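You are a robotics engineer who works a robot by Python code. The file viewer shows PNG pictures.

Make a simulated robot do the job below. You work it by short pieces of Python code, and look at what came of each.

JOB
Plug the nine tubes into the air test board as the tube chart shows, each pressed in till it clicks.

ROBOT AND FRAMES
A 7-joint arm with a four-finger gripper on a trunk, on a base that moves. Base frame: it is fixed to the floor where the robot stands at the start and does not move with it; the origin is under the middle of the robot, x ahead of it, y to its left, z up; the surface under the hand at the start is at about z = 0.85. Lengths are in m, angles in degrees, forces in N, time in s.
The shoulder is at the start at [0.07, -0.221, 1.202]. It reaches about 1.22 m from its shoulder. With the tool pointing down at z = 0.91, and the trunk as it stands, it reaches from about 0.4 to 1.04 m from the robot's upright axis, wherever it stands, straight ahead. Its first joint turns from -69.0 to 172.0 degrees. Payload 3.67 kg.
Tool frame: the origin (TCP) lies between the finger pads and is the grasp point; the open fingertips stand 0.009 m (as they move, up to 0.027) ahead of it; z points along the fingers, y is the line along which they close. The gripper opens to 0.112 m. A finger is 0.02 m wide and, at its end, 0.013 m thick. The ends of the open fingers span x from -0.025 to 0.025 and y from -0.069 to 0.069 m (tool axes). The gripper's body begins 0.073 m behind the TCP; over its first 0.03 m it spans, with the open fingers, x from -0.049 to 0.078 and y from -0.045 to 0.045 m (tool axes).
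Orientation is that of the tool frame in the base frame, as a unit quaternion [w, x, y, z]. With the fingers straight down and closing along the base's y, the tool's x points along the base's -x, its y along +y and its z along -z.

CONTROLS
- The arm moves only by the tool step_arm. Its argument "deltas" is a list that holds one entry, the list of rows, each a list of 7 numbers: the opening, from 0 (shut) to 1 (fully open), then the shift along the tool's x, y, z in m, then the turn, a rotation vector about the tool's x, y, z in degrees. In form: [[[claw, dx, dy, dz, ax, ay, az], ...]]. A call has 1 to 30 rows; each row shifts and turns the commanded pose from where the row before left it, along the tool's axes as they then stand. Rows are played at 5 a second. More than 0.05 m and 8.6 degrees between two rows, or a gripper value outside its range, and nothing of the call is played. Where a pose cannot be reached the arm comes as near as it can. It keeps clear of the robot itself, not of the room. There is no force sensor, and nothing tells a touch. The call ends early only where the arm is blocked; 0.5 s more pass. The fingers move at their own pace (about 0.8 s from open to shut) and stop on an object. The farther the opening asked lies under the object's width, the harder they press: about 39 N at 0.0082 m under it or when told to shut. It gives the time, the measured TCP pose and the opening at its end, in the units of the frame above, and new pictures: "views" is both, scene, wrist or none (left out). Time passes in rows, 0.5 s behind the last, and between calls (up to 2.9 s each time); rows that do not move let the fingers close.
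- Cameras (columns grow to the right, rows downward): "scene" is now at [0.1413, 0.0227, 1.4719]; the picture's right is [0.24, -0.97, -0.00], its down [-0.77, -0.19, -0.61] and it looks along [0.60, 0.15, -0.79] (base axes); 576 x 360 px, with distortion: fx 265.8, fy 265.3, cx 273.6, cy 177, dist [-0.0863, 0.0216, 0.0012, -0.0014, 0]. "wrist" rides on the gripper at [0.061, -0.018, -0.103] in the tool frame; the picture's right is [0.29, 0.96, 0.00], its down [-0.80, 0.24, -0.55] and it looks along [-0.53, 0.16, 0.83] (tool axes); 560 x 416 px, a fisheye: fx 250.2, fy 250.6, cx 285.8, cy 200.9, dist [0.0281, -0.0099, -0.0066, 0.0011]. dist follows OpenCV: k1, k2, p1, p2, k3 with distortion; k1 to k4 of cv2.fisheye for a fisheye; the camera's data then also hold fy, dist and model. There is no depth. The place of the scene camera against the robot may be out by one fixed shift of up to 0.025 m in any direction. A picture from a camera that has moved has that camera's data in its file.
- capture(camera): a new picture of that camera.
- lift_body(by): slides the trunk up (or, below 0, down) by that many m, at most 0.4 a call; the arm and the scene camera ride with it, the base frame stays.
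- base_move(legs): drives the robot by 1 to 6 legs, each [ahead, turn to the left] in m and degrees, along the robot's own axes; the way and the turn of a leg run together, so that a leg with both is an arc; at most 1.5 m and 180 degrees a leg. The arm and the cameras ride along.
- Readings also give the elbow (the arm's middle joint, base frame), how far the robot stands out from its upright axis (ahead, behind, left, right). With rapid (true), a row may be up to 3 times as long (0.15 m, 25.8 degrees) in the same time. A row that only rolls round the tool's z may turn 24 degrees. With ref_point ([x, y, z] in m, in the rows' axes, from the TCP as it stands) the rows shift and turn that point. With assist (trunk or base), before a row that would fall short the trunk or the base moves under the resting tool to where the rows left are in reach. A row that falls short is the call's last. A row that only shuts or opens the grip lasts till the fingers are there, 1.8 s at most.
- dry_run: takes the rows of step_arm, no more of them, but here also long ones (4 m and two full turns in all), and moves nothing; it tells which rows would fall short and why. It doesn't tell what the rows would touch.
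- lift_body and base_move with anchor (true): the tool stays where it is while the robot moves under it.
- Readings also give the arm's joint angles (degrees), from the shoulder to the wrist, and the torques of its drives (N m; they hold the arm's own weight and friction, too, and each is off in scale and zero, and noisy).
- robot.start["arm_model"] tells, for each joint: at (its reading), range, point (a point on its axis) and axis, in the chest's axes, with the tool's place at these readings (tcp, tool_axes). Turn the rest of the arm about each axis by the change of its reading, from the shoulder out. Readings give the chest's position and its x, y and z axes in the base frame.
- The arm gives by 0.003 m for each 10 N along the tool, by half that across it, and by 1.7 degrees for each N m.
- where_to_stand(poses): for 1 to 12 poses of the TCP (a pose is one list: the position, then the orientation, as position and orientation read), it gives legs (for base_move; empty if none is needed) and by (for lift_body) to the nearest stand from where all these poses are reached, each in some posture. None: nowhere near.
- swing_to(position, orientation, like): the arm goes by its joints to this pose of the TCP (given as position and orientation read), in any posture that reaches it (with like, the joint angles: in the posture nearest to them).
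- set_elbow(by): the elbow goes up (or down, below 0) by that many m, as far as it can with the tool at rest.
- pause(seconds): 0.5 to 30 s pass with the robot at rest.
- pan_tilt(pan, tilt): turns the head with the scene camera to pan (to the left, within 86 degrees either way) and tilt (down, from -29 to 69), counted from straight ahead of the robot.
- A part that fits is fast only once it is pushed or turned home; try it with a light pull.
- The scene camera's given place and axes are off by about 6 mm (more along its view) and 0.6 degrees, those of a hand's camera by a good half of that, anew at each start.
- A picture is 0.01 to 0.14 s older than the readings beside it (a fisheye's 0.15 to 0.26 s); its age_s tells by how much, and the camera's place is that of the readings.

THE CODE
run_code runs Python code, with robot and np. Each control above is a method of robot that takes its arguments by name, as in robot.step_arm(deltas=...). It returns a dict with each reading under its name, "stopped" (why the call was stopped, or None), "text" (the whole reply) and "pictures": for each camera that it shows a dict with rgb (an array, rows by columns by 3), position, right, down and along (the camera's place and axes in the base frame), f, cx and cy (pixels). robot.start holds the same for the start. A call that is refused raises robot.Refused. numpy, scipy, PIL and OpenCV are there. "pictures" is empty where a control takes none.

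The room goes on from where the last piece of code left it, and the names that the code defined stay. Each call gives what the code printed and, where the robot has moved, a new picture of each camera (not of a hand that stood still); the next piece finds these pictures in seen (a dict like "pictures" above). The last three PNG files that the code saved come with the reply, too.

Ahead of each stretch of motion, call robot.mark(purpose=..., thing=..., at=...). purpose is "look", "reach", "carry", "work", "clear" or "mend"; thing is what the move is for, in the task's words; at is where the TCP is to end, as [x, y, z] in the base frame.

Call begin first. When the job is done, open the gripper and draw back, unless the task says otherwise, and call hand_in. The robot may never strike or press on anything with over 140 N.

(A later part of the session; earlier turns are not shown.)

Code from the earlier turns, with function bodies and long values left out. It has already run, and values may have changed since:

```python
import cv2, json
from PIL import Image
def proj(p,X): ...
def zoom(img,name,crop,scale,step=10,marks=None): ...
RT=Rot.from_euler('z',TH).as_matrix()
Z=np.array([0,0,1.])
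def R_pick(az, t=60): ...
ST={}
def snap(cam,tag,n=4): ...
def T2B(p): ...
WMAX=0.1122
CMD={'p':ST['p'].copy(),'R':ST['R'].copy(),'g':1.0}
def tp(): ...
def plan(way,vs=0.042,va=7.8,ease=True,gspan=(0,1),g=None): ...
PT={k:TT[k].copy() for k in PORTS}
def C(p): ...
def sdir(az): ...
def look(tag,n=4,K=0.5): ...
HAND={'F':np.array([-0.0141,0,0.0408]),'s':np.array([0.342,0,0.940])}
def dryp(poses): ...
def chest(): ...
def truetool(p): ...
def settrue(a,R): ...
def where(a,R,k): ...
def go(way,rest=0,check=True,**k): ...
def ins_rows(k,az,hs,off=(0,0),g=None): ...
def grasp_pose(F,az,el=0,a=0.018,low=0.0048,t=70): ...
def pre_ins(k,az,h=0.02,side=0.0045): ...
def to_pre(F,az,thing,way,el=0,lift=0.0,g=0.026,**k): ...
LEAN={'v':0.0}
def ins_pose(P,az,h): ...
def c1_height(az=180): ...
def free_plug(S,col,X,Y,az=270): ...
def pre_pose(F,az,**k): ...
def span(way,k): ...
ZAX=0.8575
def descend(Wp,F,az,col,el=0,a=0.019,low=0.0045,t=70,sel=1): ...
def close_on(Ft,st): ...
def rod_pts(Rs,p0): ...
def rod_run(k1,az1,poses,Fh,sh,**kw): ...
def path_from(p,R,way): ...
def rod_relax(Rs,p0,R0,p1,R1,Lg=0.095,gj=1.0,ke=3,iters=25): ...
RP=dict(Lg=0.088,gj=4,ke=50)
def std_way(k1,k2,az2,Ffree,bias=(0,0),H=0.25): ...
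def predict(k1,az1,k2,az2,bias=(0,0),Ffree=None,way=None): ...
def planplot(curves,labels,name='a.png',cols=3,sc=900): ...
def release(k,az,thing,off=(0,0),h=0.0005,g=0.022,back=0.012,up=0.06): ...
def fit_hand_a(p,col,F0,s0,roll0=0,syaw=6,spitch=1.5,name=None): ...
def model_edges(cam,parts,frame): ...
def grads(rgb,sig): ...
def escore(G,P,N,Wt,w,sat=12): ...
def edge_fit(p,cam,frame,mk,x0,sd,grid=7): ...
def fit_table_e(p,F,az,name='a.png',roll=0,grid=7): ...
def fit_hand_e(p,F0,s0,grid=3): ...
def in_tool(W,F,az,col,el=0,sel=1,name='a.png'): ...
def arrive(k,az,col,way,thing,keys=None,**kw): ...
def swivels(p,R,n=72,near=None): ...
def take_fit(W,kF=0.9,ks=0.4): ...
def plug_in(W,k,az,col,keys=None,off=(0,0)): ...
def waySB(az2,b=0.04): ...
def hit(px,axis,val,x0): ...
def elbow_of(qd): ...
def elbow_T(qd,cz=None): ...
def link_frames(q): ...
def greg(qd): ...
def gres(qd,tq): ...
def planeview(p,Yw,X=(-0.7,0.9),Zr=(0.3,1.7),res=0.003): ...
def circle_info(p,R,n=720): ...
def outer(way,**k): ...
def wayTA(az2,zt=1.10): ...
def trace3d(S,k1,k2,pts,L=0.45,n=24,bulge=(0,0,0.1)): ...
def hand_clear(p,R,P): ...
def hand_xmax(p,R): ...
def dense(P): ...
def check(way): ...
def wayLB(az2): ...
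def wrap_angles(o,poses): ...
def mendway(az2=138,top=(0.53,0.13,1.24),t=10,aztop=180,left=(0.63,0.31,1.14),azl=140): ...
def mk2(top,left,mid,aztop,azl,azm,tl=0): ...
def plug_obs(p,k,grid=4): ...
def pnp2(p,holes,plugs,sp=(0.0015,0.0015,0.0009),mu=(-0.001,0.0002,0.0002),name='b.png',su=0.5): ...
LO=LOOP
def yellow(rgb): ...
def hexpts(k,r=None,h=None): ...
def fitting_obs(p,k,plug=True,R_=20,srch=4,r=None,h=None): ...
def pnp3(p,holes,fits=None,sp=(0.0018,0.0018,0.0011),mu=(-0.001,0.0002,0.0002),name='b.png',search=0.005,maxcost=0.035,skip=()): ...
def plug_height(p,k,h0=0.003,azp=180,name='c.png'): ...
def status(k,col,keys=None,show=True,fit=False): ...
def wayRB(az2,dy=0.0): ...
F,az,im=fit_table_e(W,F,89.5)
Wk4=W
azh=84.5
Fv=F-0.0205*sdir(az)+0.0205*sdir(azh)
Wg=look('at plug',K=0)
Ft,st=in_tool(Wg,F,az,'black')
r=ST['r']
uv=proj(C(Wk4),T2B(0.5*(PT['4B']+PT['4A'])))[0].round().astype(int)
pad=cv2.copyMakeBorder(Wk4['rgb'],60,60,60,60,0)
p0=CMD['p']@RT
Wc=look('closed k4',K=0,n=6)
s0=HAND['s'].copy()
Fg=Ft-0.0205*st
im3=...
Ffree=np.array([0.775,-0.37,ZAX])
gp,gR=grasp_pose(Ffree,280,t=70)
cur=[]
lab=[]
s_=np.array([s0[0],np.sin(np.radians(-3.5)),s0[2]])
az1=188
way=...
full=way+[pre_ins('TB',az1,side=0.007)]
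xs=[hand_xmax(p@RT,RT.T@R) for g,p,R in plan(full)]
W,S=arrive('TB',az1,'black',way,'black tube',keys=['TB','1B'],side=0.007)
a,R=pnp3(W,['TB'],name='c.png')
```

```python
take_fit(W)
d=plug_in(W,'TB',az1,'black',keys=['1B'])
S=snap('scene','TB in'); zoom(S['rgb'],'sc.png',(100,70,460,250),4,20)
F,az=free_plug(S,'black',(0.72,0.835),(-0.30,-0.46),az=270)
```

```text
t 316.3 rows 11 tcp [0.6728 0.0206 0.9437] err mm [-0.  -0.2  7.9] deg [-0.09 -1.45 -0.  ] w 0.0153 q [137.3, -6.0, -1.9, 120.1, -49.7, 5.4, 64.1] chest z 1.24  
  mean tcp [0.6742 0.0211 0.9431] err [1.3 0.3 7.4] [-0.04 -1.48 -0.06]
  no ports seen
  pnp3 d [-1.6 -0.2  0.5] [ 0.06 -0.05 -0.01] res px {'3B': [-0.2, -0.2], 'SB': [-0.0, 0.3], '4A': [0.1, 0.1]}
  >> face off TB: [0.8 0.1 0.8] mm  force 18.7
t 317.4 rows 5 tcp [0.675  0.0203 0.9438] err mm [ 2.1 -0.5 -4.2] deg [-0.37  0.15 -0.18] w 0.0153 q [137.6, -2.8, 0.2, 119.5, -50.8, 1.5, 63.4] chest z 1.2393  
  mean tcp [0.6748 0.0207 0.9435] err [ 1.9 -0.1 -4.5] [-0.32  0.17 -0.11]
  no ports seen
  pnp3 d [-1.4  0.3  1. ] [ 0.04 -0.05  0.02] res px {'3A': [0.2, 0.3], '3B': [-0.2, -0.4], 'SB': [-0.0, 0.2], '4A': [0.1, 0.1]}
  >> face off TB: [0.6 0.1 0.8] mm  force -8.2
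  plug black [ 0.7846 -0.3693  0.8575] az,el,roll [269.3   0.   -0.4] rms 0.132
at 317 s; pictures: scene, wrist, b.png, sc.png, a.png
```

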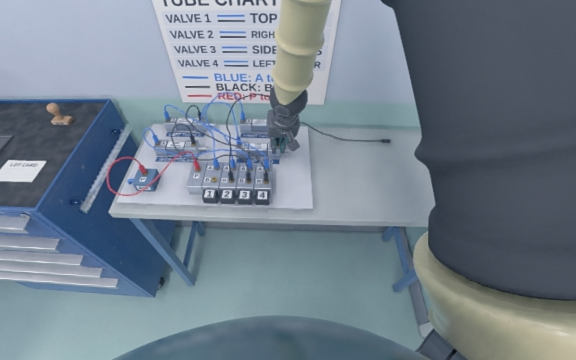

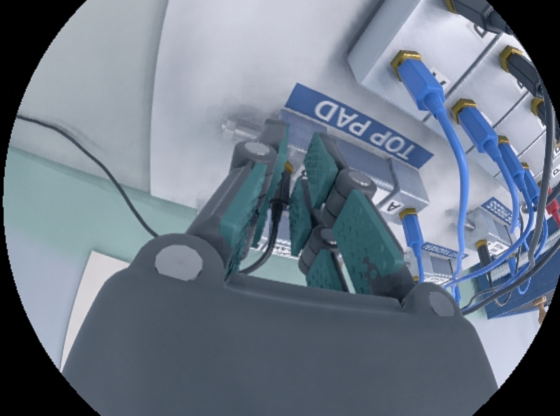

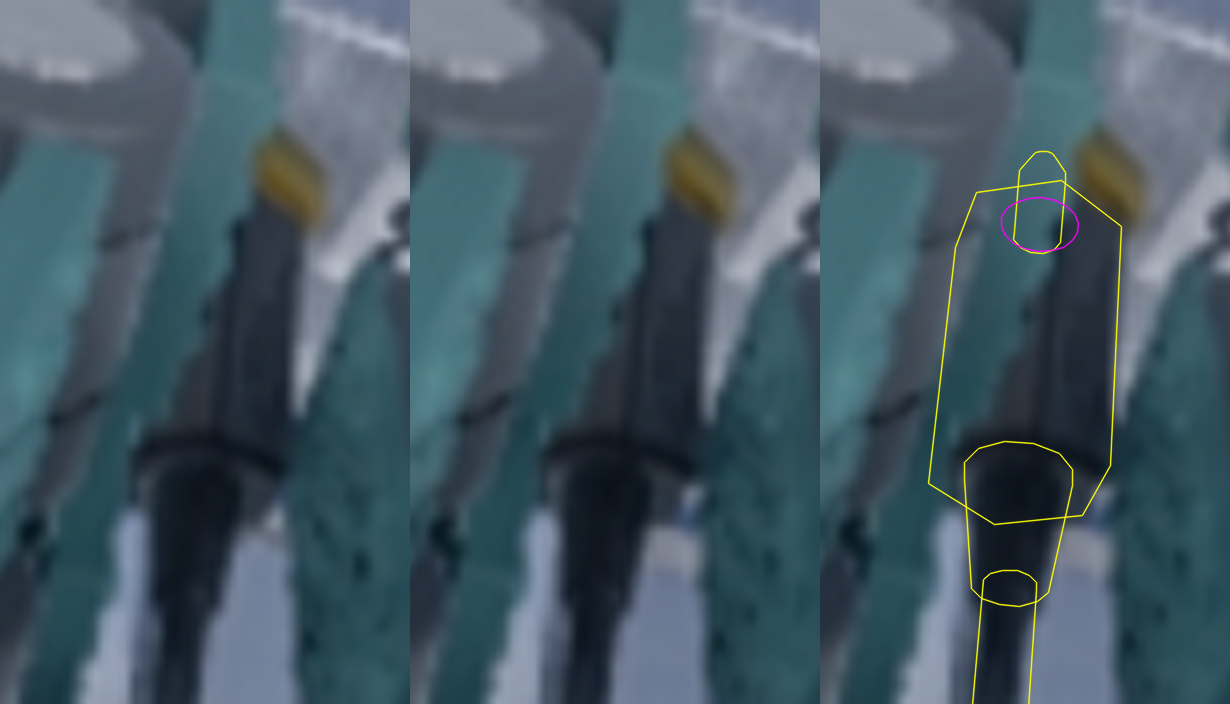

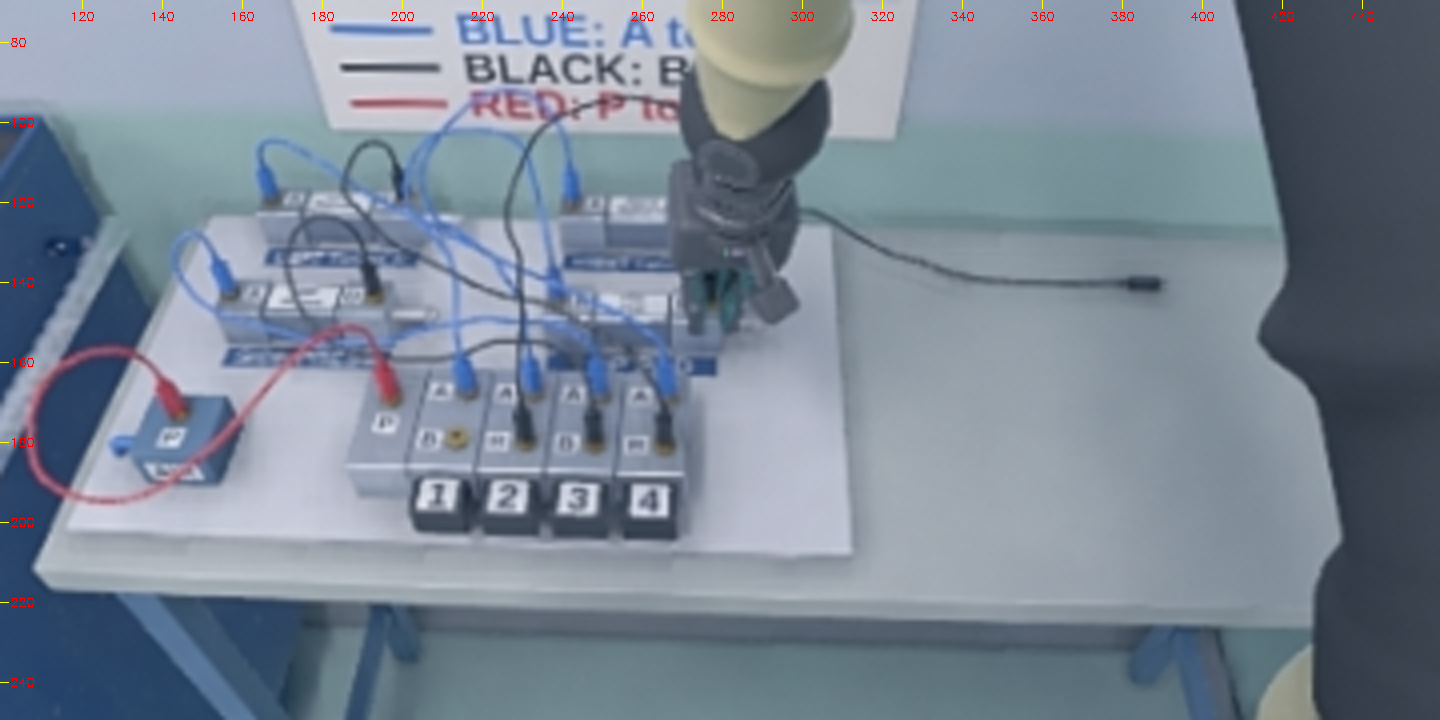

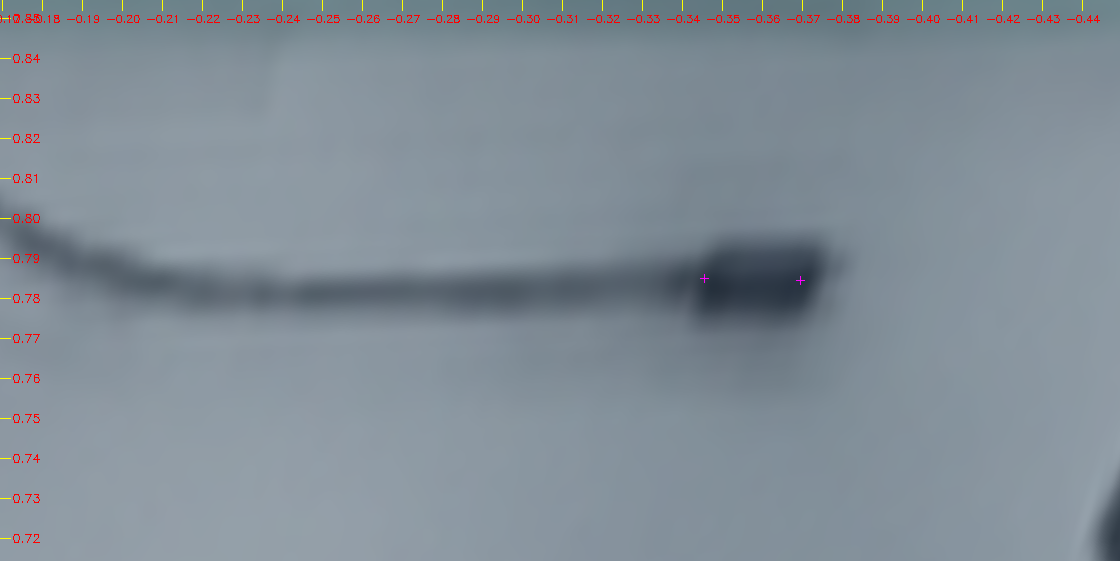

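```python
F=F+np.array([0.003,-0.002,0]); az=271
w0=release('TB',az1,'black tube',h=0.0008,back=0.012,up=0.06)
way=[w0,(np.array([0.655,-0.03,1.04]),R_pick(202,-9)),(np.array([0.695,-0.15,1.05]),R_pick(243,24)),(np.array([0.765,-0.265,0.975]),R_pick(az-3,57))]
c,Rc=chest(); full=way+[pre_pose(F,az,t=70)]; o=outer(full); xs=[hand_xmax(p@RT,RT.T@R) for g,p,R in plan(full+[grasp_pose(F,az,t=70)])]; print(o[:,0].min(),len(o),max(xs)); assert o[:,0].min()>-0.665 and max(xs)<0.855
nxt=[grasp_pose(F,az,t=70),(np.array([0.71,-0.22,1.04]),R_pick(262,35)),(np.array([0.60,0.0,1.16]),R_pick(228,2)),(np.array([0.535,0.17,1.11]),R_pick(186,-16)),(PT['1B']+np.array([-0.027,0,0.04]),R_pick(180,-19))]
print(dryp(plan(full+nxt)))
W,S=to_pre(F,az,'black tube',way,t=70,a=0.0185,low=0.0049)
F,az,im=fit_table_e(W,F,az)
zoom(S['rgb'],'sc.png',(100,70,460,250),4,20)
```

```text
t 318.4 rows 1 tcp [0.6744 0.0203 0.9442] err mm [ 1.5 -0.5 -0.4] deg [-0.03  0.09 -0.13] w 0.0218 q [137.5, -3.0, -0.1, 119.6, -50.6, 2.2, 63.3] chest z 1.241  
-0.5052503724990679 19 0.839656144210864
would fall short: row 29 (row 29: the arm would meet the robot's body; short by 0.061 m and 2.0 degrees; another posture of the arm reaches the last pose; with assist the robot looks for a place from which the rows are in reach)
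t 322.8 rows 21 tcp [ 0.787  -0.3071  0.9126] err mm [-1.4  0.7  1. ] deg [ 0.01 -0.13  0.07] w 0.0259 q [114.2, 11.7, -2.2, 90.6, -78.8, -76.1, -23.4] chest z 1.24  
  mean tcp [ 0.7874 -0.3073  0.9125] err [-1.   0.5  0.9] [ 0.01 -0.17  0.08]
  plug(e) [ 0.7898 -0.375 ] az,roll [269.2   1.7] score 74.0
at 323 s; pictures: scene, wrist, a.png, sc.png
```

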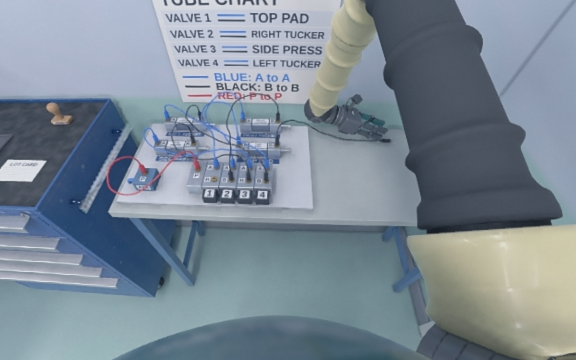

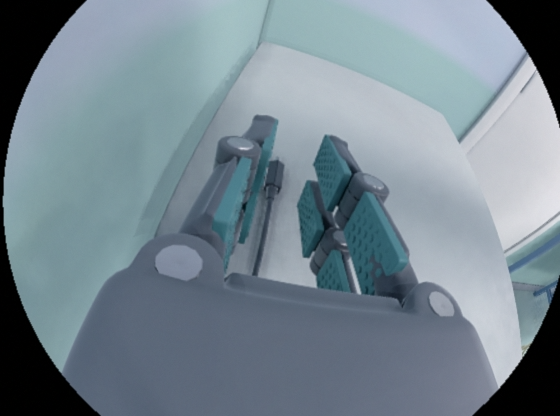

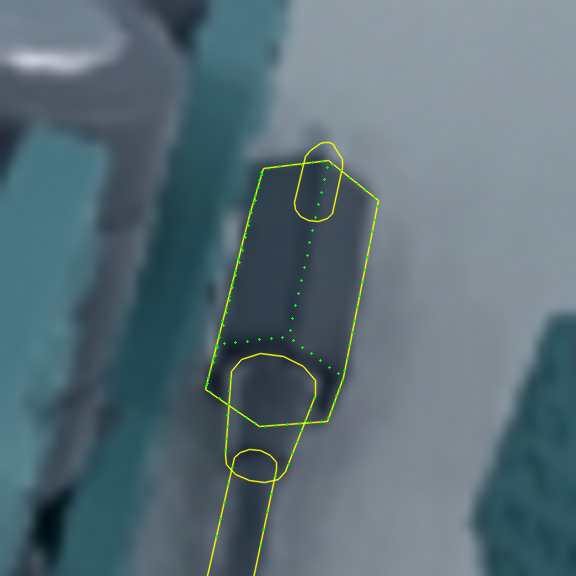

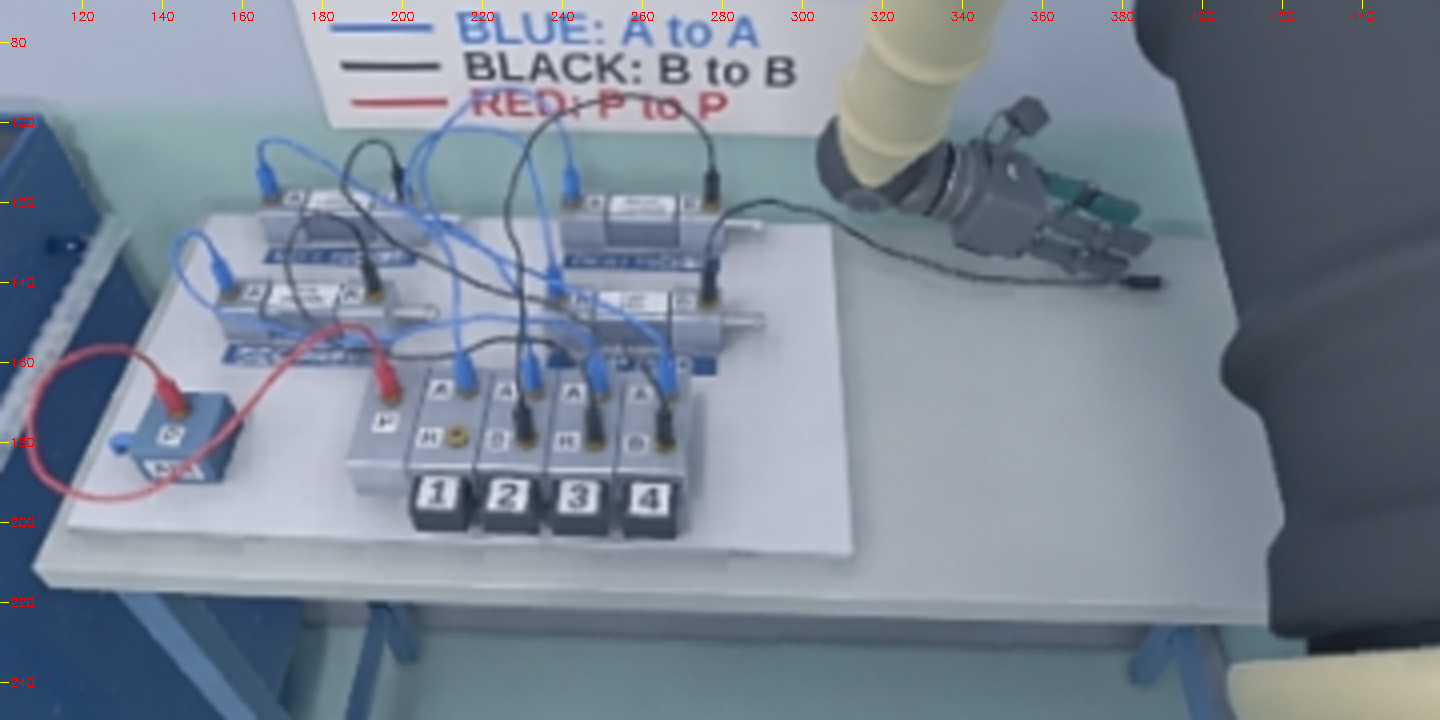

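```python
gp,gR=grasp_pose(F,az,t=70,a=0.0185); H0=dict(HAND); HAND.update(F=gR.T@(F-gp),s=gR.T@sdir(az))
def way1B(p0,az2,m):
    return [(p0+np.array([-0.004,0.01,0.04]),R_pick(az,61))]+[(np.array(p),R_pick(a_,t_)) for p,a_,t_ in m]+[(PT['1B']+np.array([0,-0.004,0.105])+0.027*sdir(az2),R_pick(az2,-19))]
M={'a':lambda a2:[((0.71,-0.22,1.04),260,35),((0.60,0.0,1.16),0.5*(260+a2),2),((0.535,0.17,1.11),a2+6,-16)],
   'b':lambda a2:[((0.68,-0.24,1.02),250,32),((0.55,-0.04,1.10),a2+25,-5),((0.515,0.15,1.08),a2+3,-19)],
   'c':lambda a2:[((0.66,-0.26,1.02),235,25),((0.53,-0.06,1.10),a2+5,-15),((0.515,0.15,1.08),a2,-20)],
   'd':lambda a2:[((0.70,-0.22,1.04),265,35),((0.56,-0.02,1.12),245,-5),((0.52,0.16,1.09),a2+20,-19)]}
for n,m in M.items():
    for az2 in (165,180,200):
        full=[(gp,gR)]+way1B(gp,az2,m(az2))+[pre_ins('1B',az2,side=0.0068),ins_pose(PT['1B'],az2,-0.008)]
        print(n,az2,len(plan(full)),dryp(plan(full))[:110])
print(ST['r']['joint angles'],elbow_T(ST['r']['joint angles']).round(3)); swivels(*ins_pose(PT['1B'],180,0),n=36); swivels(tp(),RT.T@ST['R'],n=36)
```

```text
a 165 25 every row is in reach
a 180 24 every row is in reach
a 200 24 every row is in reach
b 165 26 every row is in reach
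b 180 24 every row is in reach
b 200 23 every row is in reach
c 165 29 every row is in reach
c 180 27 every row is in reach
c 200 25 every row is in reach
d 165 27 every row is in reach
d 180 25 every row is in reach
d 200 23 every row is in reach
[114.2, 11.7, -2.2, 90.6, -78.8, -76.1, -23.4] [ 0.564 -0.142  1.416]
    [ 104.   25.   64.  122. -108.  -75.  118.] [ 0.59 -0.22  1.34]
    [  95.   28.   74.  122. -111.  -83.  115.] [ 0.59 -0.25  1.27]
    [  86.   30.   84.  122. -115.  -92.  111.] [ 0.59 -0.26  1.2 ]
    [  76.   30.   94.  122. -120. -100.  107.] [ 0.58 -0.26  1.13]
    [  67.   28.  104.  122. -126. -107.  102.] [ 0.56 -0.26  1.06]
    [  58.   26.  113.  122. -132. -114.   96.] [ 0.53 -0.25  0.99]
    [142. -19.  21. 122. -77. -12. 121.] [0.33 0.09 1.6 ]
    [139. -11.  25. 122. -86. -21. 126.] [0.38 0.04 1.6 ]
    [135.  -4.  30. 122. -91. -30. 126.] [ 0.43 -0.02  1.58]
    [130.   3.  36. 122. -94. -39. 126.] [ 0.47 -0.07  1.55]
    [125.  10.  42. 122. -98. -48. 124.] [ 0.51 -0.11  1.51]
    [ 119.   16.   48.  122. -101.  -57.  122.] [ 0.55 -0.16  1.46]
    [ 112.   21.   56.  122. -104.  -66.  120.] [ 0.57 -0.19  1.41]
    [112.  -3. -18.  91. -62. -61. -29.] [ 0.54 -0.02  1.4 ]
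    [113.   4. -11.  91. -70. -68. -26.] [ 0.56 -0.08  1.41]
    [114.  11.  -3.  91. -78. -75. -24.] [ 0.56 -0.13  1.42]
    [114.  17.   4.  91. -85. -82. -22.] [ 0.57 -0.19  1.41]
    [113.  24.  12.  91. -91. -89. -22.] [ 0.57 -0.25  1.39]
    [111.  31.  20.  91. -98. -97. -23.] [ 0.57 -0.3   1.37]
    [ 108.   37.   29.   91. -105. -104.  -24.] [ 0.56 -0.34  1.34]
    [ 103.   43.   40.   91. -113. -111.  -27.] [ 0.55 -0.39  1.3 ]
    [  35.  -15. -147.   91.   84.  -81. -117.] [0.34 0.02 0.84]
    [  39.  -20. -138.   91.   77.  -74. -115.] [0.35 0.07 0.87]
    [101. -21. -42.  91. -30. -45. -48.] [0.5  0.11 1.31]
    [106. -15. -33.  91. -42. -49. -40.] [0.51 0.08 1.35]
    [109.  -9. -25.  91. -53. -55. -34.] [0.53 0.03 1.38]
at 323 s; pictures: scene, wrist
```

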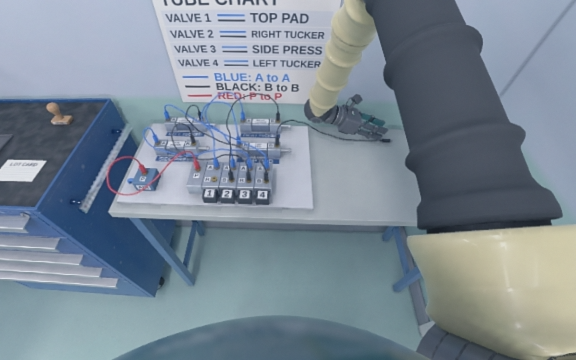

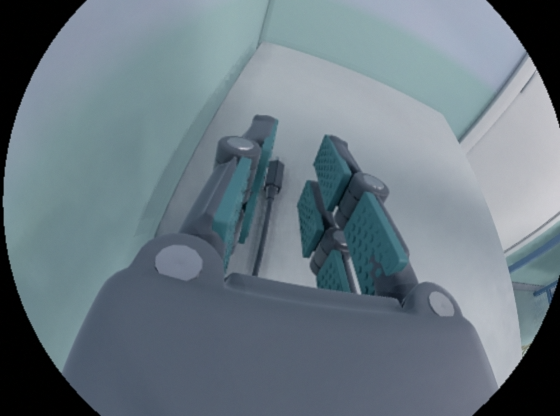

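```python
Wg,Ft,st=descend(W,F,az,'black',a=0.0185,low=0.0049,t=70)
```

```text
t 324.0 rows 6 tcp [ 0.7904 -0.3383  0.8852] err mm [ 0.1  1.4 -0.1] deg [-0.01 -0.14  0.25] w 0.0217 q [111.2, 13.2, -3.7, 87.8, -78.4, -74.5, -23.5] chest z 1.24  
  mean tcp [ 0.7914 -0.339   0.8851] err [ 1.1  0.6 -0.3] [-0.04 -0.09  0.16]
  plug(e) [ 0.7898 -0.3759] az,roll [269.7   3.1] score 78.2
  F in tool [-0.0134  0.0006  0.0441] s [ 0.341 -0.006  0.94 ] C0 z 0.8525
at 324 s; pictures: scene, wrist, g.png
```

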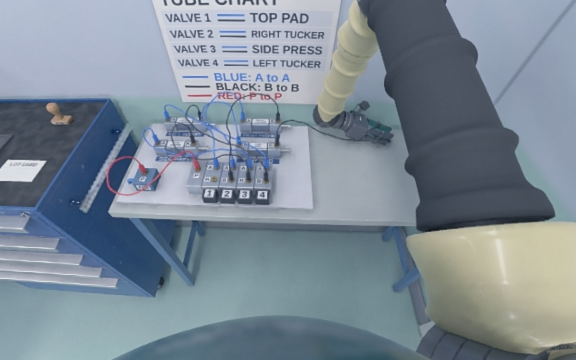

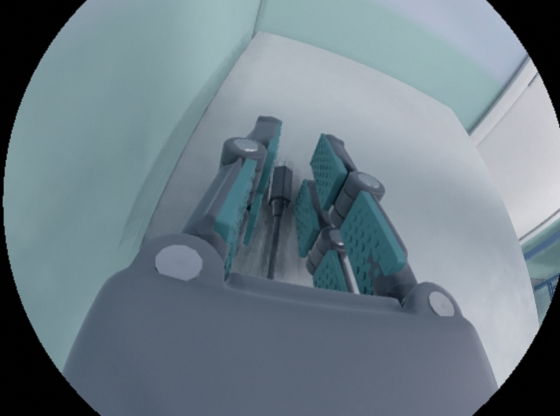

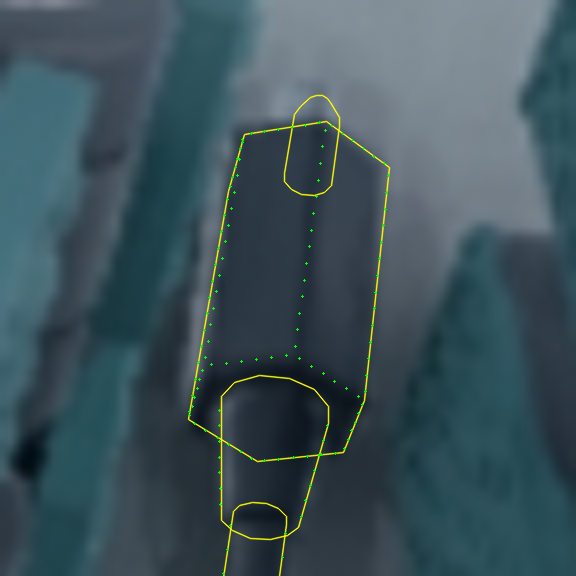

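```python
close_on(Ft,st); p0=CMD['p']@RT; LEAN['v']=1.0; print(c1_height())
LOOP={'2B':np.array([[0.557,0.152,0.91],[0.557,0.152,0.96],[0.58,0.155,1.005],[0.63,0.16,1.02],[0.72,0.165,1.01],[0.80,0.14,1.0],[0.82,0.07,1.01],[0.819,0.025,0.96]]),'1A':LO['1A'],'P':np.array([[0.593,0.257,0.91],[0.593,0.257,0.96],[0.58,0.28,0.99],[0.54,0.32,0.97]])}
cur=[];lab=[]; c,Rc=chest()
for n,az2 in [('a',180),('b',180),('c',180),('d',180),('a',195),('b',195)]:
    way=way1B(p0,az2,M[n](az2)); full=way+[pre_ins('1B',az2,side=0.0068),ins_pose(PT['1B'],az2,-0.008)]
    poses=path_from(p0,RT.T@CMD['R'],way+[ins_pose(PT['1B'],az2,0)])
    o=rod_run('TB',188,poses,HAND['F'],HAND['s'],**RP); k=len(o); o2=rod_run('TB',188,poses,HAND['F'],HAND['s'],Lg=0.11,gj=6,ke=50)
    print(n,az2,dryp(plan(full))[:100],'span',span(full,'TB').max(),wrap_angles(o,poses)[::3],wrap_angles(o2,poses)[::3],outer(full)[:,0].min().round(3)); check(full)
    cur.append([(o[-1],(0,0,0)),(o2[-1],(200,0,0)),(o[int(k*0.6)],(150,150,220)),(o[int(k*0.8)],(0,160,0))]); lab.append('%s az2 %d'%(n,az2))
planplot(cur,lab,cols=3,sc=850)
```

```text
t 324.6 rows 1 tcp [ 0.7909 -0.3385  0.8856] err mm [0.6 1.2 0.3] deg [ 0.   -0.11  0.03] w 0.0154 q [111.3, 13.2, -3.7, 87.8, -78.4, -74.5, -23.6] chest z 1.2387  
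[-41.8481345    0.1          3.69789404]
a 180 every row is in reach span 0.38 [ 65. -13. -37. -32.  58.  64.  68.  65.] [163. -38. -51. -13.  68.  71.  75.  73.] -0.508
   rows 23 xmax 0.847 {'2B': (18, 'part', 1, 'row', 22), '1A': (28, 'part', 0, 'row', 20), 'P': (46, 'part', 0, 'row', 22)}
b 180 every row is in reach span 0.379 [ 65.  -8. -29. -29. -24. -30.  -2.  62.] [163. -31. -41. -28.  78.  92.  84.  74.] -0.548
   rows 23 xmax 0.847 {'2B': (18, 'part', 1, 'row', 22), '1A': (28, 'part', 0, 'row', 20), 'P': (46, 'part', 0, 'row', 22)}
c 180 every row is in reach span 0.378 [ 65.  -2. -12. -13.  -8.  -1. -11.   1.  62.] [163. -21. -21. -11.   4. 108. 106.  90.  74.] -0.594
   rows 26 xmax 0.847 {'2B': (18, 'part', 1, 'row', 25), '1A': (28, 'part', 0, 'row', 23), 'P': (46, 'part', 0, 'row', 25)}
d 180 every row is in reach span 0.38 [ 65. -14. -40. -46. -46.  53.  61.  66.  50.] [163. -39. -54. -42.  61.  62.  67.  74.  59.] -0.52
   rows 24 xmax 0.847 {'2B': (18, 'part', 1, 'row', 23), '1A': (28, 'part', 0, 'row', 21), 'P': (46, 'part', 0, 'row', 23)}
a 195 every row is in reach span 0.379 [ 65. -13. -38. -33.  57.  58.  61.  49.] [163. -39. -50.   4.  64.  65.  69.  60.] -0.508
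   rows 22 xmax 0.847 {'2B': (12, 'part', 1, 'row', 20), '1A': (31, 'part', 0, 'row', 19), 'P': (49, 'part', 0, 'row', 21)}
b 195 every row is in reach span 0.379 [ 65.  -8. -29. -33. -34. -38.  52.  48.] [163. -30. -41. -31.  83.  77.  72.  60.] -0.548
   rows 22 xmax 0.847 {'2B': (12, 'part', 1, 'row', 20), '1A': (31, 'part', 0, 'row', 19), 'P': (49, 'part', 0, 'row', 21)}
at 325 s; pictures: scene, wrist, a.png
```

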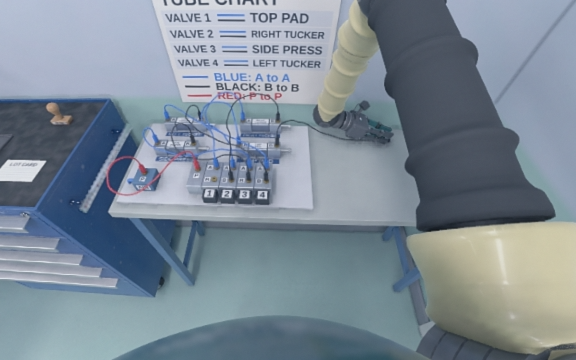

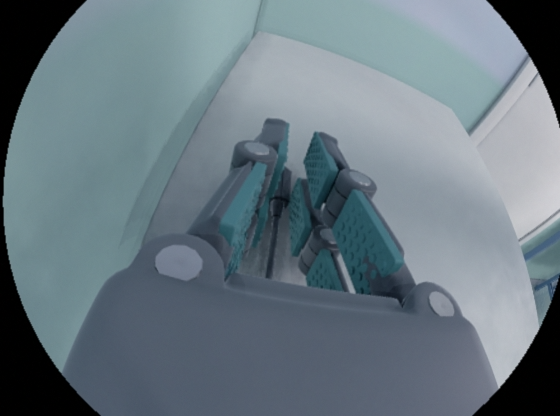

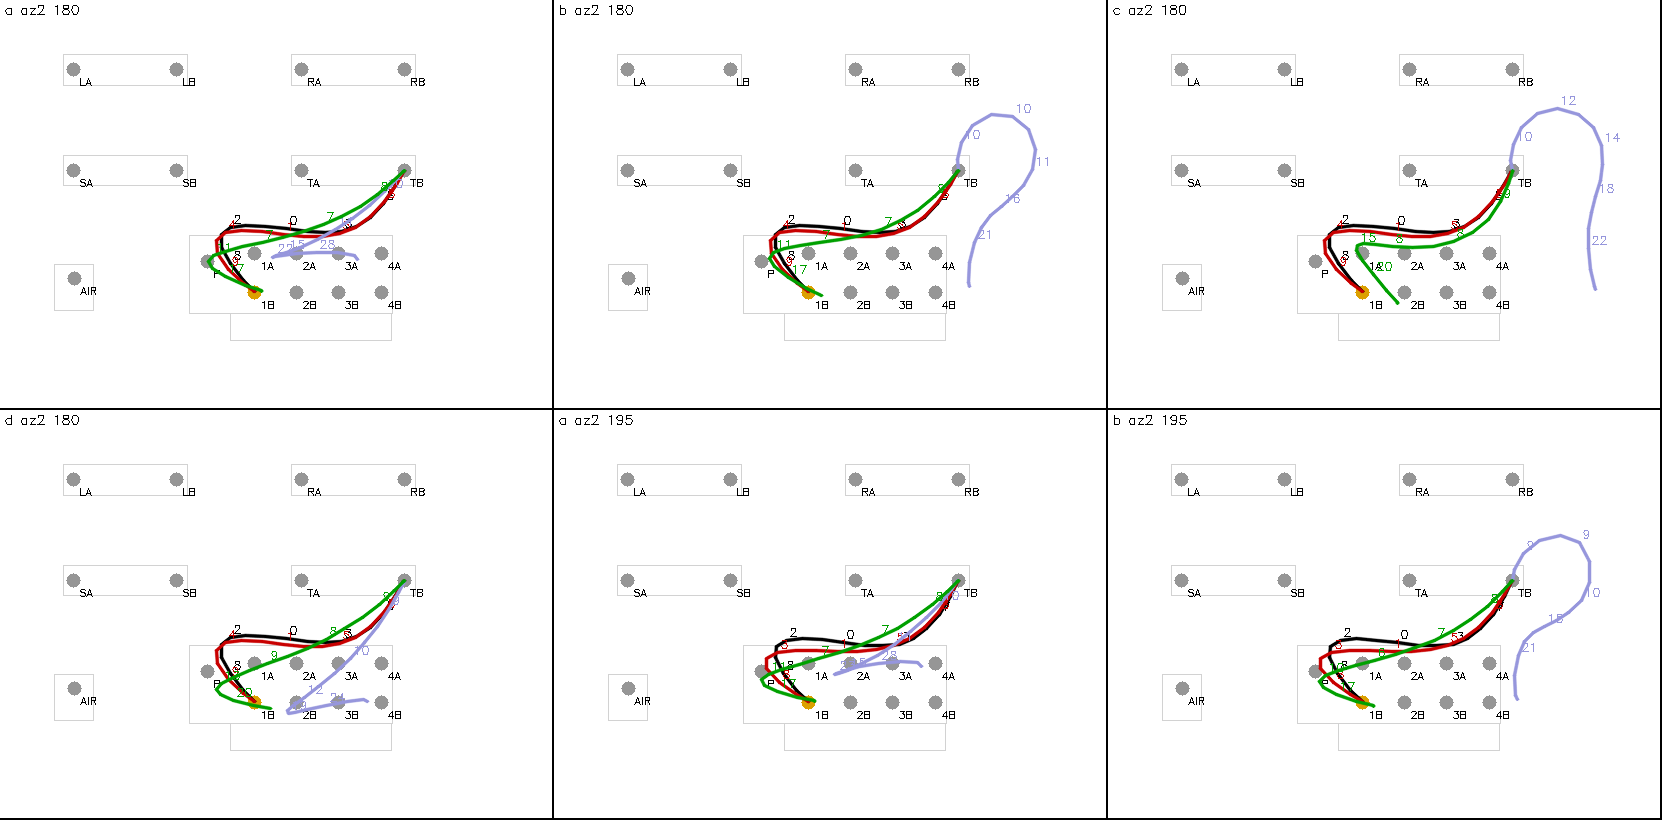

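```python
az2=180; way=way1B(p0,az2,[((0.715,-0.22,1.06),260,35),((0.615,0.0,1.19),220,2),((0.54,0.17,1.125),186,-16)])
print(span(way+[pre_ins('1B',az2)],'TB').max())
W,S=arrive('1B',az2,'black',way,'black tube',keys=['1B'],side=0.0068)
a,R=pnp3(W,['1B'],name='c.png'); where(a,R,'1B')
```

```text
0.379
t 330.6 rows 25 tcp [0.5307 0.1961 0.9656] err mm [1.  1.7 0.1] deg [-0.01  0.23 -0.22] w 0.0154 q [140.9, -9.9, 26.0, 122.7, -80.9, -22.0, 120.2] chest z 1.2403  
  mean tcp [0.5319 0.1957 0.965 ] err [ 2.1  1.3 -0.6] [-0.04  0.26 -0.16]
  pnp ['1B'] d [-0.6 -0.5 -0.6] [-0.01  0.01 -0.  ] max 0.0
  pin off 1B: [ 1.2 -6.1] mm, face height 18.6 mm, lean [-1.3 -0. ] deg
  in hand(e) F [-0.0148 -0.0004  0.0435] pitch,yaw,roll [20.2 -1.3 -2.5] tip [-0.0117 -0.0006  0.0519] score 62.2
  pnp ['1B'] d [-0.6 -0.5 -0.6] [-0.01  0.01 -0.  ] max 0.0
  drop LB 6.0
  pnp3 d [-1.3 -0.4 -0.4] [-0.1  -0.12  0.05] res px {'1B': [-0.1, -0.0], '3A': [0.1, 0.5], 'TB': [-0.1, 0.6], '3B': [0.4, -0.3], '4B': [0.1, -0.4], 'AIR': [0.1, -0.2], '2B': [0.5, -0.1], '4A': [-0.2, 0.1]}
  pin off 1B: [ 0.7 -6.1] mm, face height 19.1 mm, lean [-1.1 -0.1] deg
at 331 s; pictures: scene, wrist, a.png, sc.png, c.png
```

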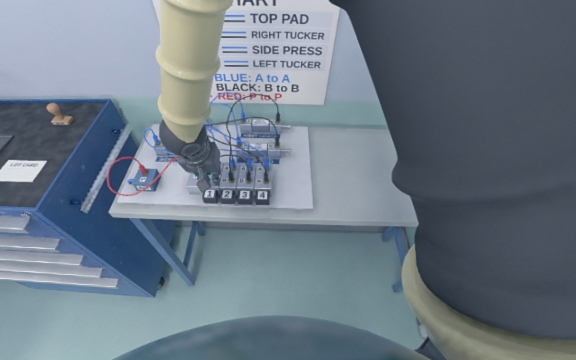

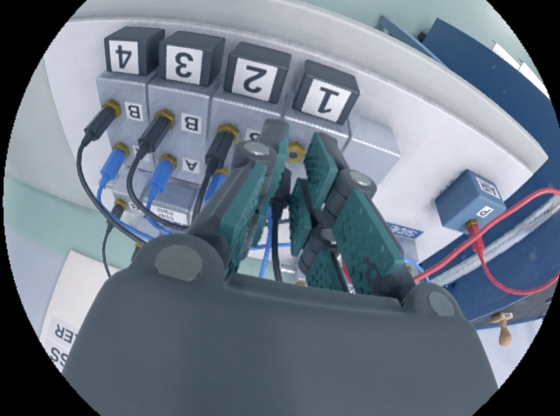

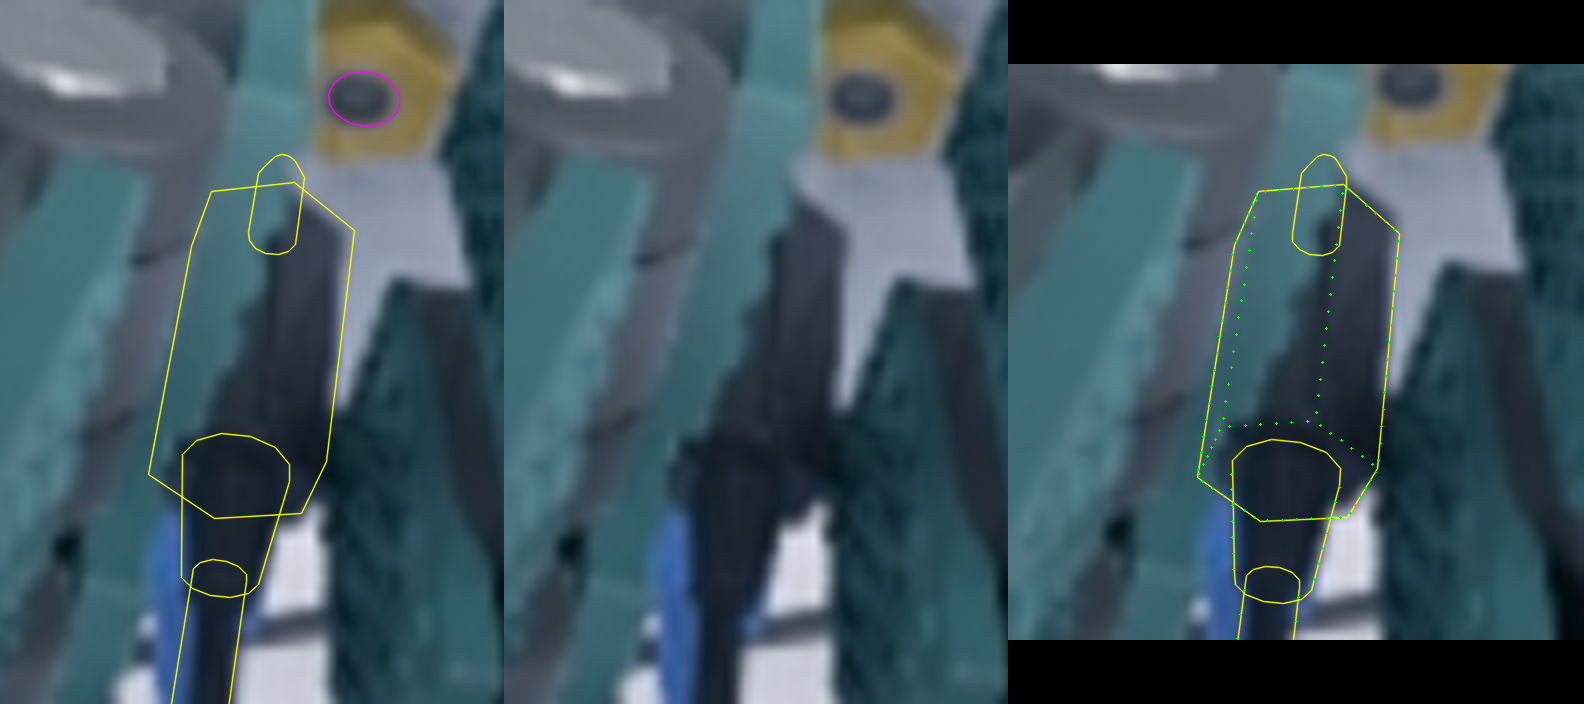

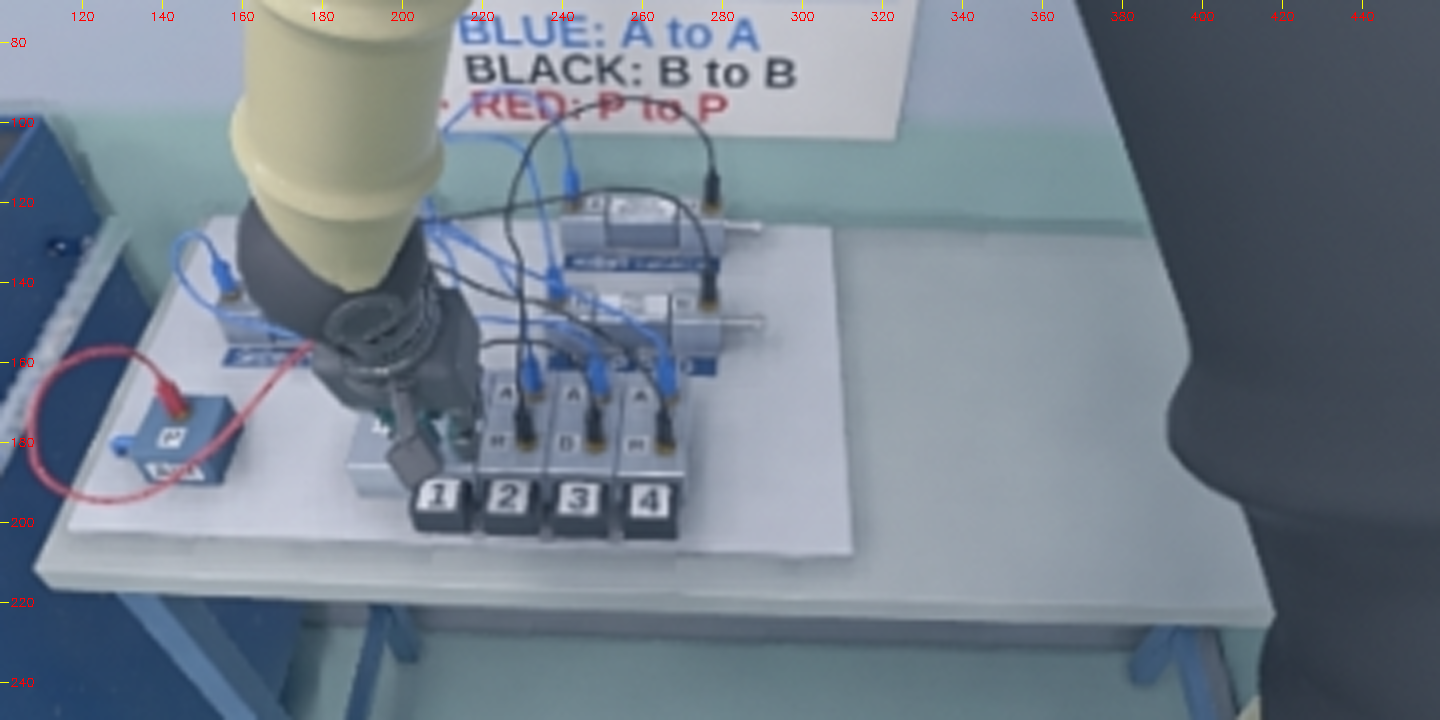

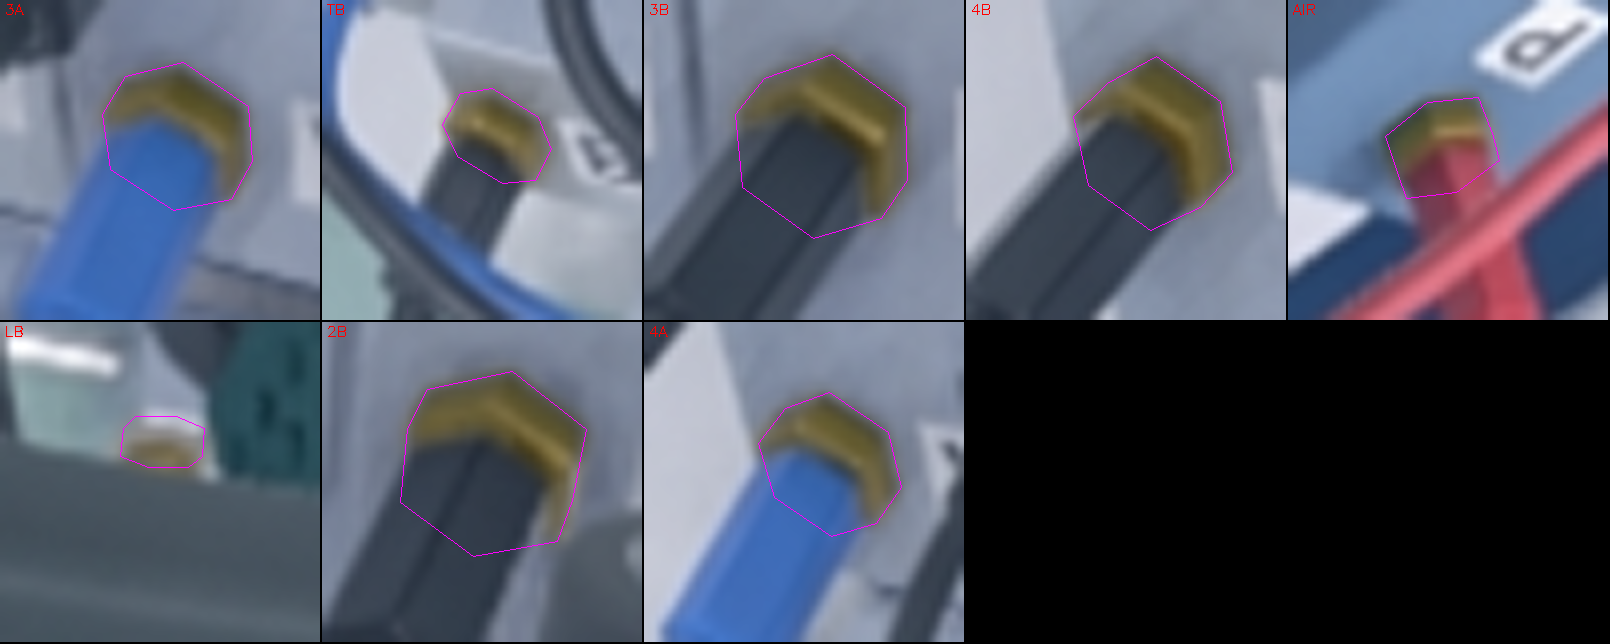

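```python
take_fit(W)
settrue(*truetool(W)); t=dryp(ins_rows('1B',az2,[0.015,0.012,0.0105,0.008,0.005,0.002,-0.002,-0.005,-0.008,-0.008,-0.008,-0.012,-0.003,0.002,0.004,0.004])); print(t); assert t=='every row is in reach'
d=plug_in(W,'1B',az2,'black')
S=snap('scene','1B in'); zoom(S['rgb'],'sc.png',(100,70,460,250),4,20)
```

```text
every row is in reach
t 333.1 rows 11 tcp [0.5294 0.202  0.9441] err mm [0.7 0.8 7.6] deg [ 0.28 -0.98  0.09] w 0.0154 q [138.4, -10.7, 25.9, 122.5, -90.7, -22.3, 130.3] chest z 1.2396  
  mean tcp [0.5296 0.2017 0.9433] err [0.9 0.6 6.8] [ 0.3  -1.01  0.02]
  pnp3 d [-0.8 -0.1  0.9] [-0.07 -0.08 -0.11] res px {'3A': [-0.2, 0.4], '3B': [0.2, -0.2], '4B': [0.1, -0.3], 'AIR': [-0.2, -0.1], '2B': [0.2, -0.0], '4A': [-0.3, 0.2]}
  >> face off 1B: [1.  0.4 0.3] mm  force 18.9
t 334.2 rows 5 tcp [0.5299 0.2018 0.9442] err mm [ 1.2  0.7 -4.2] deg [ 0.14  0.26 -0.1 ] w 0.0154 q [138.2, -9.6, 26.3, 122.2, -87.4, -22.6, 126.4] chest z 1.2395  
  mean tcp [0.5302 0.2016 0.9445] err [ 1.5  0.5 -3.9] [ 0.11  0.29 -0.06]
  pnp3 d [-0.6  0.2  0.5] [-0.1  -0.06 -0.03] res px {'3A': [-0.1, 0.5], '3B': [0.1, -0.1], '4B': [0.2, -0.3], 'AIR': [-0.1, -0.2], '2B': [0.1, 0.0], '4A': [-0.3, 0.1]}
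  >> face off 1B: [1.  0.4 0.4] mm  force -4.7
at 334 s; pictures: scene, wrist, a.png, b.png, sc.png
```

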